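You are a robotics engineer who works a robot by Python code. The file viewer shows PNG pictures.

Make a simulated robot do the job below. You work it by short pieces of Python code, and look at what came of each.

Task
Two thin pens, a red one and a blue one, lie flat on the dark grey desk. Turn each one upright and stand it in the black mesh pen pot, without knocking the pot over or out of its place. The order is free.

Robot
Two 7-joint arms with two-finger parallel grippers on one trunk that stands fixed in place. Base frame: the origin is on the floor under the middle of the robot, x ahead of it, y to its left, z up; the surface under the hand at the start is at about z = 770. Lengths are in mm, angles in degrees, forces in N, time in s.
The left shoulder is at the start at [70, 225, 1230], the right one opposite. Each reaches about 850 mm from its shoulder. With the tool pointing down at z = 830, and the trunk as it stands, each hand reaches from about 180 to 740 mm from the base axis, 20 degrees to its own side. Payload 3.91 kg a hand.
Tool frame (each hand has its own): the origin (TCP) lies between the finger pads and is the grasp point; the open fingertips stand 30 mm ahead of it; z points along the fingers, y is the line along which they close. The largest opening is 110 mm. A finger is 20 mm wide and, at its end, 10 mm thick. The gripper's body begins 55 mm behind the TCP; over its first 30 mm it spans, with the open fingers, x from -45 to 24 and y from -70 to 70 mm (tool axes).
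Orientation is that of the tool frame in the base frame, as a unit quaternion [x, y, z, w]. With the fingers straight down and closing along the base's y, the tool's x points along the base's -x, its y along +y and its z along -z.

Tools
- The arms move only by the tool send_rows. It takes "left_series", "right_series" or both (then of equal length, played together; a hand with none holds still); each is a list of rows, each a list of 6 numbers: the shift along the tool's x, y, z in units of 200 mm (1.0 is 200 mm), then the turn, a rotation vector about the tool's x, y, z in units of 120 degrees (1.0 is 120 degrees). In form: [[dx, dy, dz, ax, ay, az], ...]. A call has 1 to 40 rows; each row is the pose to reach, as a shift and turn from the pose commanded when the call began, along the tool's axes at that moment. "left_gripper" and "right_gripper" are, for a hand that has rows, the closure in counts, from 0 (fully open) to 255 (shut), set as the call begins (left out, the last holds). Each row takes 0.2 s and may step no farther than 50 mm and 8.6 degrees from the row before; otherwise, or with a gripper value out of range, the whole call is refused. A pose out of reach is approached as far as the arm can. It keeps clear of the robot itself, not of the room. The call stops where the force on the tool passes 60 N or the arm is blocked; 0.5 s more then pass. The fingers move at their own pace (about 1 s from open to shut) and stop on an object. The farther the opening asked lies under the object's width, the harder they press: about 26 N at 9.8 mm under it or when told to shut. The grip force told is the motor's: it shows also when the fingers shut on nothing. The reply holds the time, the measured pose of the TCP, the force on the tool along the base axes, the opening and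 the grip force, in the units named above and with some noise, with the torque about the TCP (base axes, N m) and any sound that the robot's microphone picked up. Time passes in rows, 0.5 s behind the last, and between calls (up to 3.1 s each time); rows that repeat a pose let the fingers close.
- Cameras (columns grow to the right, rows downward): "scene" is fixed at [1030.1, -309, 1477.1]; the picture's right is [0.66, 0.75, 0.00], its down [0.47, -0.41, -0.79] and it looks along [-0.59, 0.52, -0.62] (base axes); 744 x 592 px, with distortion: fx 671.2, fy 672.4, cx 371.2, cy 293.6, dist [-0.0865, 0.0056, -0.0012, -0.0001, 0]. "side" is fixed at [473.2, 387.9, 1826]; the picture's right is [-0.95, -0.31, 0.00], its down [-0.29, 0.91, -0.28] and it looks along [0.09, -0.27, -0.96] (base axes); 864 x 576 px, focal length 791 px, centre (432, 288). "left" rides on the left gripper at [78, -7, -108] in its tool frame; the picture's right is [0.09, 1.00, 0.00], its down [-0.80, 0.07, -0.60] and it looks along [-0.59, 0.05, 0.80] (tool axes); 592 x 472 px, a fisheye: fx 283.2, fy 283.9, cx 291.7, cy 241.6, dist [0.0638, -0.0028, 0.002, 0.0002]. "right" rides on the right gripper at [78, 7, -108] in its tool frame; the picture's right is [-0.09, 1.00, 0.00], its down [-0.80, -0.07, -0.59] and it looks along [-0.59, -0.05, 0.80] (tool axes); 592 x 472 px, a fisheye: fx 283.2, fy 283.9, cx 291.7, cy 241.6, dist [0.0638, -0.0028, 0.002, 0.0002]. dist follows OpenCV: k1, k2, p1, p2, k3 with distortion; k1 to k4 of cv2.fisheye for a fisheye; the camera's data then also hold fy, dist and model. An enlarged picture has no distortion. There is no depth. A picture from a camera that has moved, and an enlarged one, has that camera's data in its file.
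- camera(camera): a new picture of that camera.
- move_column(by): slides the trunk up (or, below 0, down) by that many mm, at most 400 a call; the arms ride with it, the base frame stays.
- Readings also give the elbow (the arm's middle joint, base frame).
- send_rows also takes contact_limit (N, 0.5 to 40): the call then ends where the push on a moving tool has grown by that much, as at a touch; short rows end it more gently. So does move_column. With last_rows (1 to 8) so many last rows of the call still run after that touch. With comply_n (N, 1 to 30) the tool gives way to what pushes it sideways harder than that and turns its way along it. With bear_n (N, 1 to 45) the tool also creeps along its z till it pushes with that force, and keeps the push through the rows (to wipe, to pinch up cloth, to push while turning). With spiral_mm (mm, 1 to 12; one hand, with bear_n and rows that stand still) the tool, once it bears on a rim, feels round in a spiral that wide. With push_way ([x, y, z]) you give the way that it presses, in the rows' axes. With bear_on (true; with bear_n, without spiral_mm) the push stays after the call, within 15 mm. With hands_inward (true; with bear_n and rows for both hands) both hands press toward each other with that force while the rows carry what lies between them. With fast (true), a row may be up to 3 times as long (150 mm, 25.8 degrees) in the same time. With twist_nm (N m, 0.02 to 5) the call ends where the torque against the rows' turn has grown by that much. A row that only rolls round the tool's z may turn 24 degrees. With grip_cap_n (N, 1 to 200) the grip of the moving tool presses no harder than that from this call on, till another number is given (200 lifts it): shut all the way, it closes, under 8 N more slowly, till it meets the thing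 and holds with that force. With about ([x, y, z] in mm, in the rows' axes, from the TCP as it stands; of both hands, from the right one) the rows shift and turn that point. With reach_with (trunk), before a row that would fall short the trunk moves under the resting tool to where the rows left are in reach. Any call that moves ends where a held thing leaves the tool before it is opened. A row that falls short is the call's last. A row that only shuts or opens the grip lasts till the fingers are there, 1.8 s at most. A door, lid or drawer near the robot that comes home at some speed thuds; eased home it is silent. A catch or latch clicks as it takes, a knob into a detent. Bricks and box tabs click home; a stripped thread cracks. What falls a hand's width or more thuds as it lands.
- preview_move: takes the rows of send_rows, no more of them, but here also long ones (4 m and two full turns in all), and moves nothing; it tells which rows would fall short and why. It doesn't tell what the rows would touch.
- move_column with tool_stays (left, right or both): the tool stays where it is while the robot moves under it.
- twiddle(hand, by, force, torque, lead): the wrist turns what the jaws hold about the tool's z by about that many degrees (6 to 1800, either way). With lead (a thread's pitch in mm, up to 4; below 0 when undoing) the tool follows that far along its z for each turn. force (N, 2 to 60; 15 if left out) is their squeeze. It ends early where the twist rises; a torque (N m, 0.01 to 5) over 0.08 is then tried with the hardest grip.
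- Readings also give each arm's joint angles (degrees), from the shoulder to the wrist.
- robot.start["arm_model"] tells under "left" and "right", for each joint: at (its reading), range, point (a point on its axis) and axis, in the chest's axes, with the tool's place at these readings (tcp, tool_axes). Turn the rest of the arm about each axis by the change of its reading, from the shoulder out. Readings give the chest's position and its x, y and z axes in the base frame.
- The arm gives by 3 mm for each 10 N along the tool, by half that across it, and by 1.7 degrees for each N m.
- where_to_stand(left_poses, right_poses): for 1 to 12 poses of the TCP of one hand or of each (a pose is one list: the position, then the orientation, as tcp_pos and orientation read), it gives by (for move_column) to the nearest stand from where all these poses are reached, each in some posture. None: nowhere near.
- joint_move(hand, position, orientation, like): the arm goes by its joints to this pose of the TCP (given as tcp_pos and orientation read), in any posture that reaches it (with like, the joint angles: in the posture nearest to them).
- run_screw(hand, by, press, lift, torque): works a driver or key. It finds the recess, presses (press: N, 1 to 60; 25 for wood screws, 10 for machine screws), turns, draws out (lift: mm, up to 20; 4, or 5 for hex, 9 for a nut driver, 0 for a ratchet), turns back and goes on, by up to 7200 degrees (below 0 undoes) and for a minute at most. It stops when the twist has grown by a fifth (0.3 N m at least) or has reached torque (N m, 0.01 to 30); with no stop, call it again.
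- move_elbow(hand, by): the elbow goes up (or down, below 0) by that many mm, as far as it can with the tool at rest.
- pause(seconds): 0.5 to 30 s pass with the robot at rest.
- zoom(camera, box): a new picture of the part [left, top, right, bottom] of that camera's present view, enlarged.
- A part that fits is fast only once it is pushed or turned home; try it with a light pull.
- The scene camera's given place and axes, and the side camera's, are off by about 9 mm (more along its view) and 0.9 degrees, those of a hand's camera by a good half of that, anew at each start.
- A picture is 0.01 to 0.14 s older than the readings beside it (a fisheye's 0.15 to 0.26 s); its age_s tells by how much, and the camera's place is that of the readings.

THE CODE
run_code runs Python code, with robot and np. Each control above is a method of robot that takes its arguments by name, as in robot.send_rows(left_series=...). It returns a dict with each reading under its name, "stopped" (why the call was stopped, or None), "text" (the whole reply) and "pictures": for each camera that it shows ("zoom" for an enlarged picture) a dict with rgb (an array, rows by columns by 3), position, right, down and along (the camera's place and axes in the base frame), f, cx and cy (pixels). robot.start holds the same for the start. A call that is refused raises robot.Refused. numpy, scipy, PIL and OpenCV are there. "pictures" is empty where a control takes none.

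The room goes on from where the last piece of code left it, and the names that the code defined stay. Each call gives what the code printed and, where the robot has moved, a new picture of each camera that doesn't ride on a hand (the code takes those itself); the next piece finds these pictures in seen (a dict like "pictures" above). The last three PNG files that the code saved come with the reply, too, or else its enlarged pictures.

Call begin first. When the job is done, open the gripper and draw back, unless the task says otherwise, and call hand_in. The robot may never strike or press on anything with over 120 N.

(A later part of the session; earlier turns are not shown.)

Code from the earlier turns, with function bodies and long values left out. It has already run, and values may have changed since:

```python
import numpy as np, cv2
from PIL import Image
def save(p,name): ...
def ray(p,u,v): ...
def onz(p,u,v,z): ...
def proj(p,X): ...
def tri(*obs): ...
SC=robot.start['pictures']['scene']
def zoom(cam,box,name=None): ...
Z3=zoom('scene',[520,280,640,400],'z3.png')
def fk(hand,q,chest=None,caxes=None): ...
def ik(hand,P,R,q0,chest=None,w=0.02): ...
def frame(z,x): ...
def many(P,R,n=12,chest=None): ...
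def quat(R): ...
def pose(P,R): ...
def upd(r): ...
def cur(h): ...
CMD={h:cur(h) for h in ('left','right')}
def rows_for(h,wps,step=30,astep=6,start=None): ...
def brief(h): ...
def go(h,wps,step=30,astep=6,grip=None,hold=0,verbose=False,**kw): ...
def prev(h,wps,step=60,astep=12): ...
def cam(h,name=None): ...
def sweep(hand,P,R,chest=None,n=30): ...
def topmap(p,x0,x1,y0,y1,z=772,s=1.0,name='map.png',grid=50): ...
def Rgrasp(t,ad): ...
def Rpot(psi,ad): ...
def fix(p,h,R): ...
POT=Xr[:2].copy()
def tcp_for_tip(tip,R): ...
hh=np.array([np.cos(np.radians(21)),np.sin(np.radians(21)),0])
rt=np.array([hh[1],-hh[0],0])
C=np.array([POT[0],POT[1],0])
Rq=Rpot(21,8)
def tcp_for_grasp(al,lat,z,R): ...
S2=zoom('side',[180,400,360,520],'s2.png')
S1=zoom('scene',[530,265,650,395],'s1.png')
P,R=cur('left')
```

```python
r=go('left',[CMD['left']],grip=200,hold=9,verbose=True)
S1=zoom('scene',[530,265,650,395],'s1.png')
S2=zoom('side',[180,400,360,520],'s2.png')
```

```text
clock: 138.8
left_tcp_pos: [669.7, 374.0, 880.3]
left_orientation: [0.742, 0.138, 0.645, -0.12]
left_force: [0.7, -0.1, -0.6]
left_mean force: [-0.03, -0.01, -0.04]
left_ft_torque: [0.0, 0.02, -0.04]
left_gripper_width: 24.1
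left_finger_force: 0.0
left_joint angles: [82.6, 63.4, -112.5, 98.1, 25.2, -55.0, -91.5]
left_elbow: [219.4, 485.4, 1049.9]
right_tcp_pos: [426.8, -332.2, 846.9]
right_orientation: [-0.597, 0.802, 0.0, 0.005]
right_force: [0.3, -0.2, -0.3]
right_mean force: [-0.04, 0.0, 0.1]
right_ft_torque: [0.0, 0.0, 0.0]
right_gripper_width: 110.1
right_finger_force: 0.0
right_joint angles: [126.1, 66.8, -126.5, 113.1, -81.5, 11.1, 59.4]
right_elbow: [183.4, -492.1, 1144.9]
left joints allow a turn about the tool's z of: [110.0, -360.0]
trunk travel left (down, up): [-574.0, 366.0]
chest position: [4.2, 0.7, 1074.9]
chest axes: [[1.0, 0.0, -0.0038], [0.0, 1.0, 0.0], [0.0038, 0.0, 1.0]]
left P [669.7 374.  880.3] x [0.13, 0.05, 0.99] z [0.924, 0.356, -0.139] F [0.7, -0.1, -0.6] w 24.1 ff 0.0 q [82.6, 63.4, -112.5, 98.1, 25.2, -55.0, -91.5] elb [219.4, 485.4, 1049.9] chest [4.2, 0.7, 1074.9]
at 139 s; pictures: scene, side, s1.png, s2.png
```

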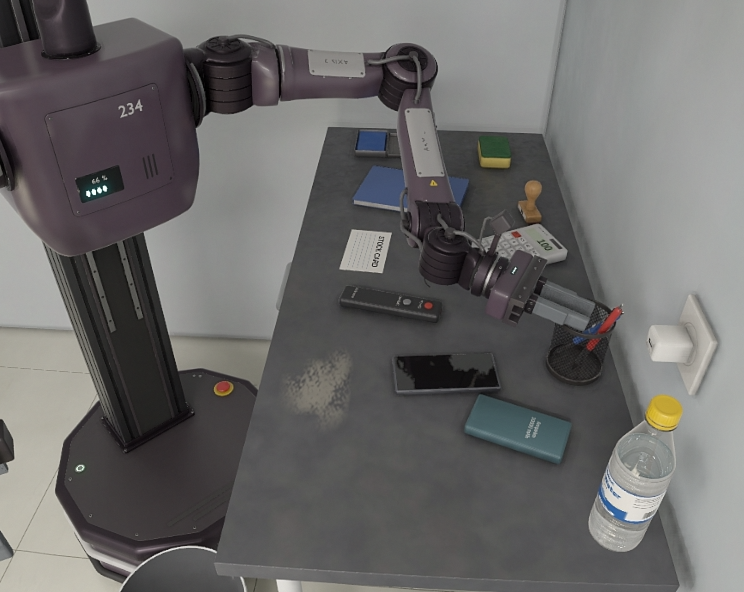

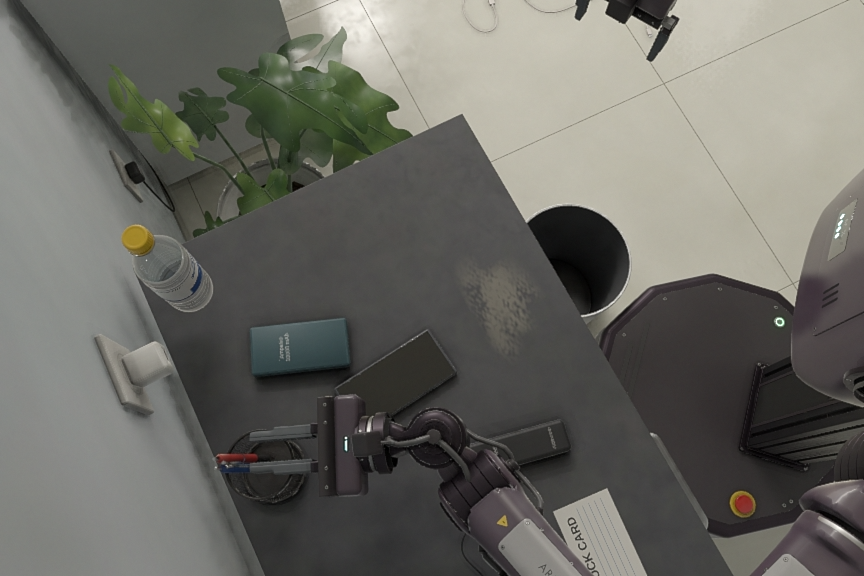

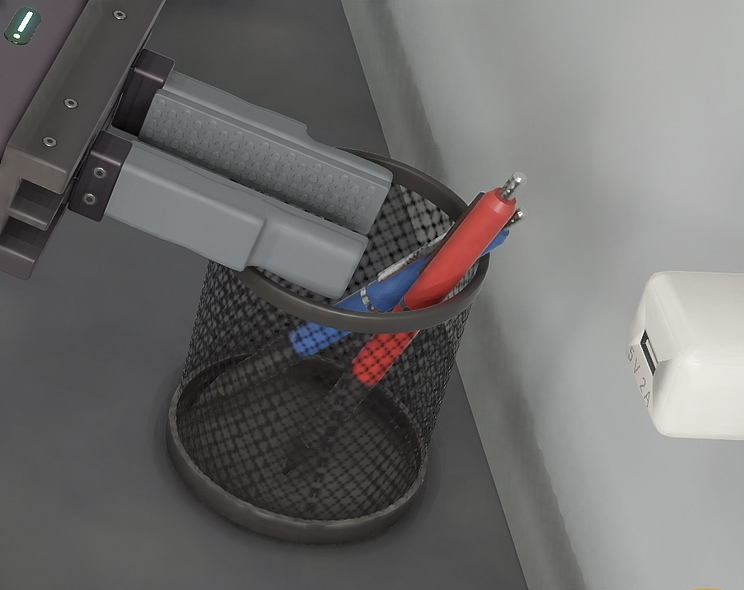

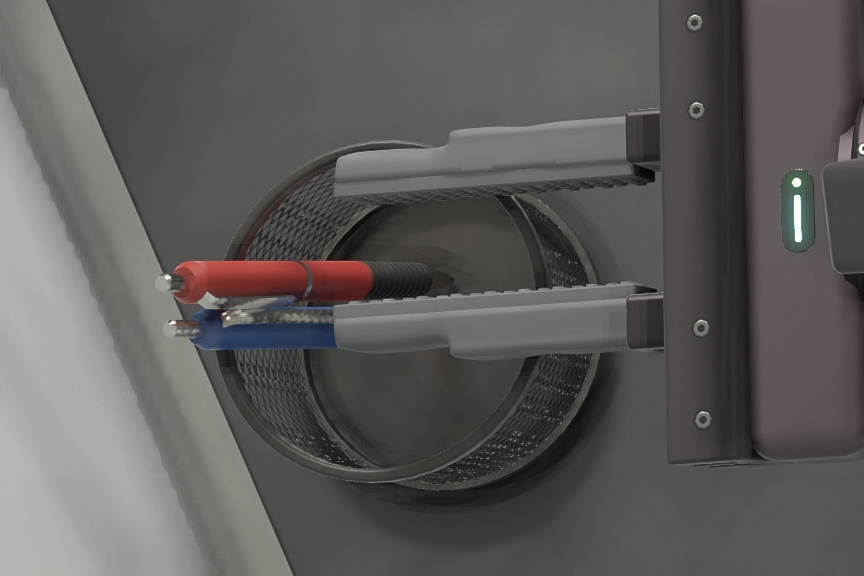

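```python
P0=CMD['left'][0]
go('left',[(P0-hh*8+[0,0,20],Rq),(P0-hh*60+[0,0,60],Rq),([545,330,990],Rq)],step=10,hold=1)
go('left',[CMD['left']],grip=0,hold=6)
r=upd(robot.pause(seconds=10)); print(r['text'].splitlines()[-3:])
S1=zoom('scene',[520,280,640,400],'s1.png')
S2=zoom('side',[190,410,340,520],'s2.png')
```

```text
left P [544.5 331.  990. ] x [0.13, 0.05, 0.99] z [0.924, 0.356, -0.139] F [0.3, -0.3, -0.4] w 24.1 ff 0.0 q [89.0, 83.1, -105.7, 132.7, 20.5, -69.6, -101.6] elb [125.5, 519.8, 1070.3] chest [3.5, 0.7, 1074.9]
left P [546.  330.7 990.9] x [0.133, 0.049, 0.99] z [0.923, 0.357, -0.142] F [0.8, -0.7, 0.2] w 109.8 ff 0.0 q [88.8, 83.3, -104.5, 132.9, 17.6, -69.8, -99.4] elb [121.3, 523.6, 1069.7] chest [3.5, 0.7, 1074.9]
['trunk travel left (down, up): [-574.0, 366.0]', 'chest position: [3.5, 0.7, 1074.9]', 'chest axes: [[1.0, 0.0, -0.0032], [0.0, 1.0, 0.0], [0.0032, 0.0, 1.0]]']
at 156 s; pictures: scene, side, s1.png, s2.png
```

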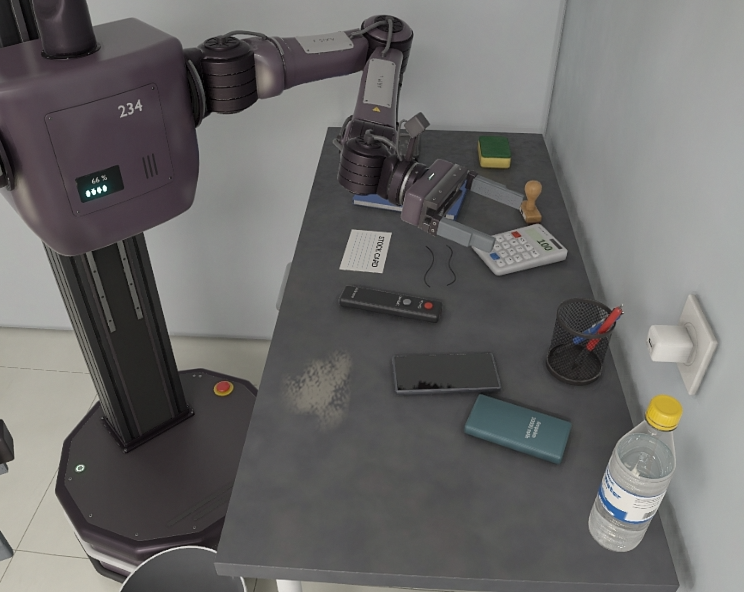

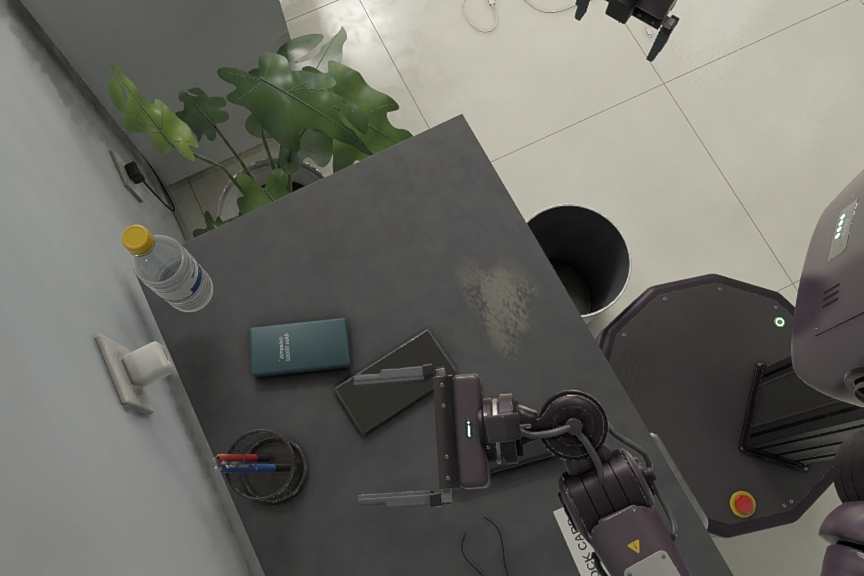

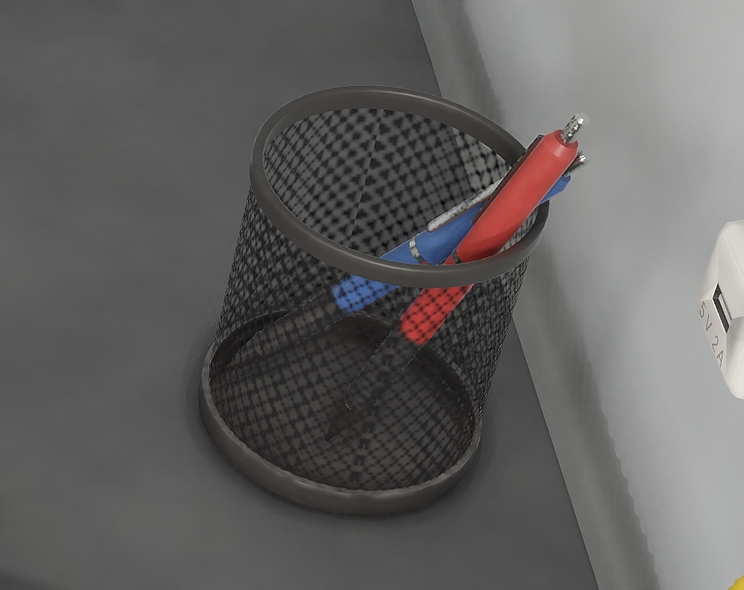

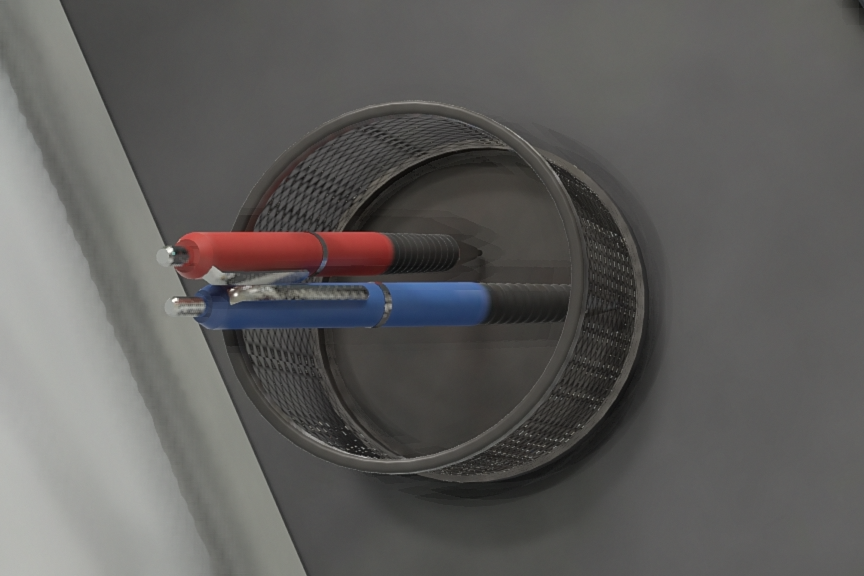

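```python
for nm,a,b in (('red',((581,119),(166,258)),((413,330),(391,253))),('blue',((586,157),(171,306)),((345,297),(487,304)))):
    e,_=tri((S1,*a[0]),(S2,*a[1])); m,_2=tri((S1,*b[0]),(S2,*b[1])); d=(e-m)/np.linalg.norm(e-m)
    print(nm,'top',e,'lean',round(np.degrees(np.arccos(d[2])),1),'tip',e-144*d,_,_2)
r=upd(robot.move_column(by=150)); print(r['stopped']); brief('left'); brief('right')
F=cam('scene'); S3=zoom('scene',[520,280,640,400])
Image.fromarray(np.hstack([np.asarray(Z3['rgb']).astype(np.uint8),np.asarray(S3['rgb']).astype(np.uint8)])).save('pot.png')
dif=np.abs(np.asarray(F['rgb']).astype(int)-np.asarray(SC['rgb']).astype(int)).max(-1)
Image.fromarray(np.clip(dif*3,0,255).astype(np.uint8)).save('dif.png')
```

```text
red top [730.3 402.8 910.3] lean 18.6 tip [691.2 378.7 773.8] [2.2, 2.2] [3.7, 3.7]
blue top [730.6 412.4 891.6] lean 36.1 tip [652.4 379.6 775.3] [2.3, 2.3] [3.4, 3.4]
None
left P [ 544.5  329.9 1139.9] x [0.132, 0.052, 0.99] z [0.923, 0.357, -0.142] F [0.5, 0.7, -0.9] w 109.8 ff 0.1 q [91.3, 83.0, -107.8, 132.8, 19.1, -69.7, -100.1] elb [123.4, 520.8, 1225.0] chest [4.2, 0.3, 1228.5]
right P [ 426.1 -333.2  996.8] x [-0.287, -0.958, -0.008] z [0.008, 0.006, -1.0] F [0.1, 0.1, 0.5] w 110.1 ff 0.0 q [126.0, 66.7, -126.9, 113.1, -81.2, 10.9, 59.4] elb [187.1, -494.0, 1296.9] chest [4.2, 0.3, 1228.5]
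at 158 s; pictures: scene, side, pot.png, dif.png
```

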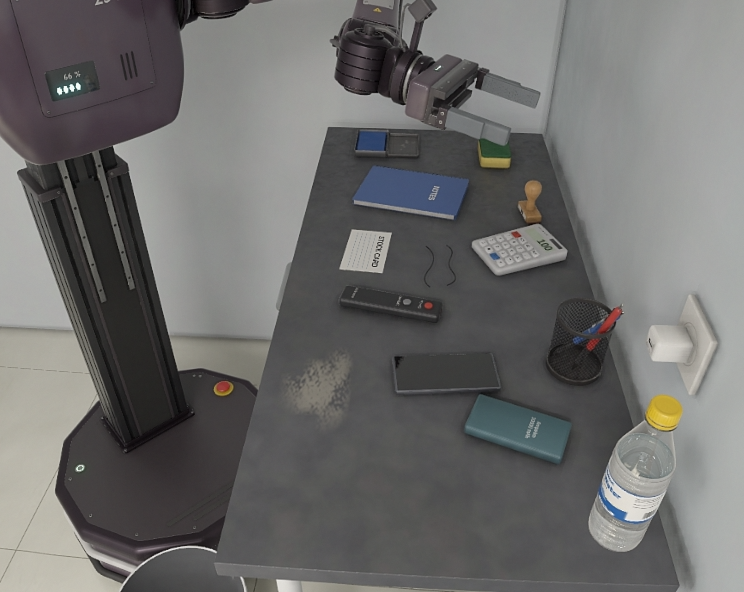

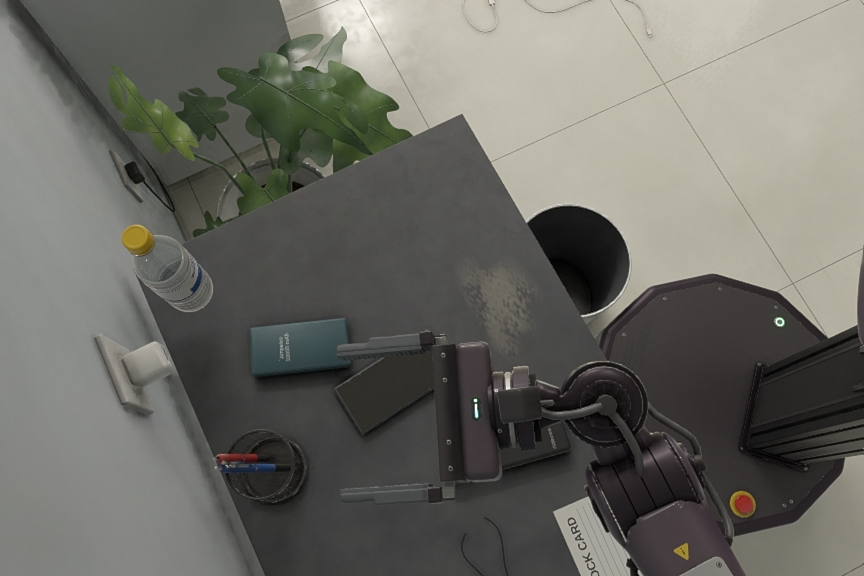

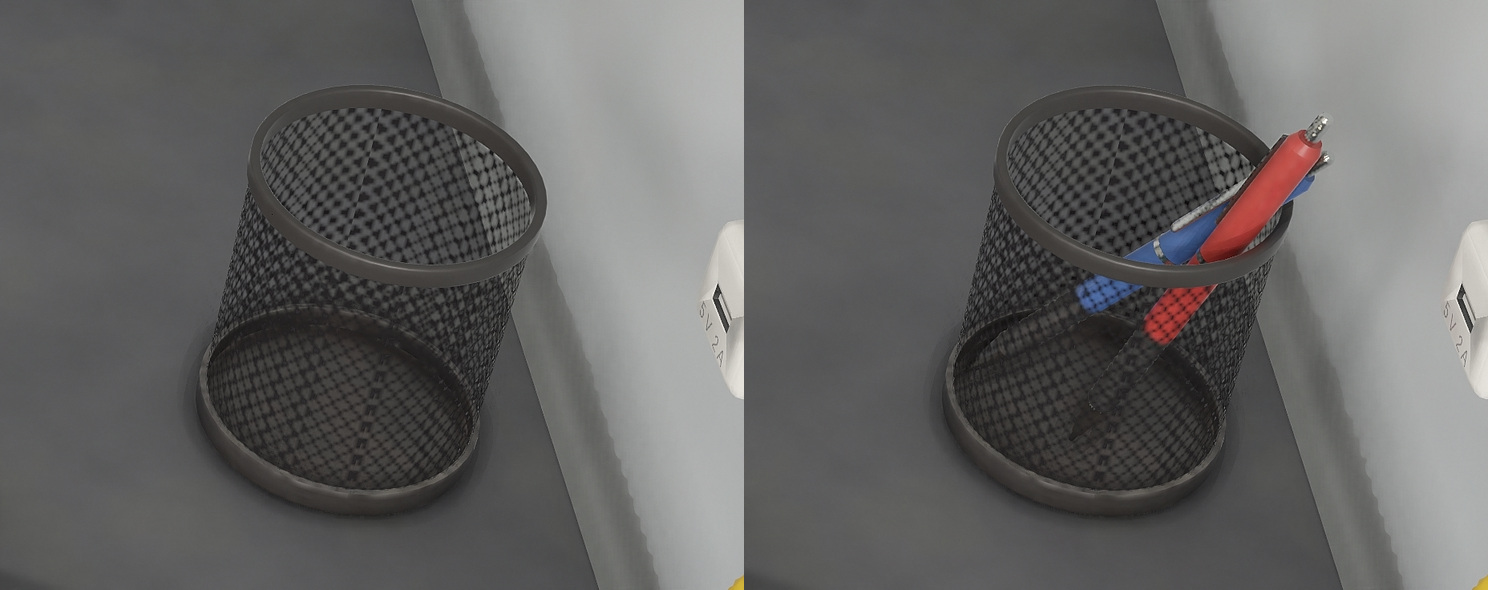

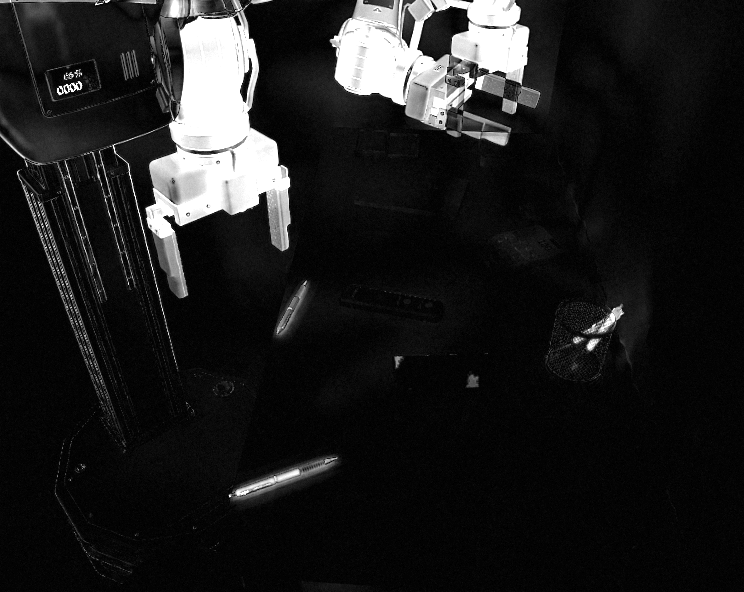

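Request:
hand_in()

```text
Handed in.
```

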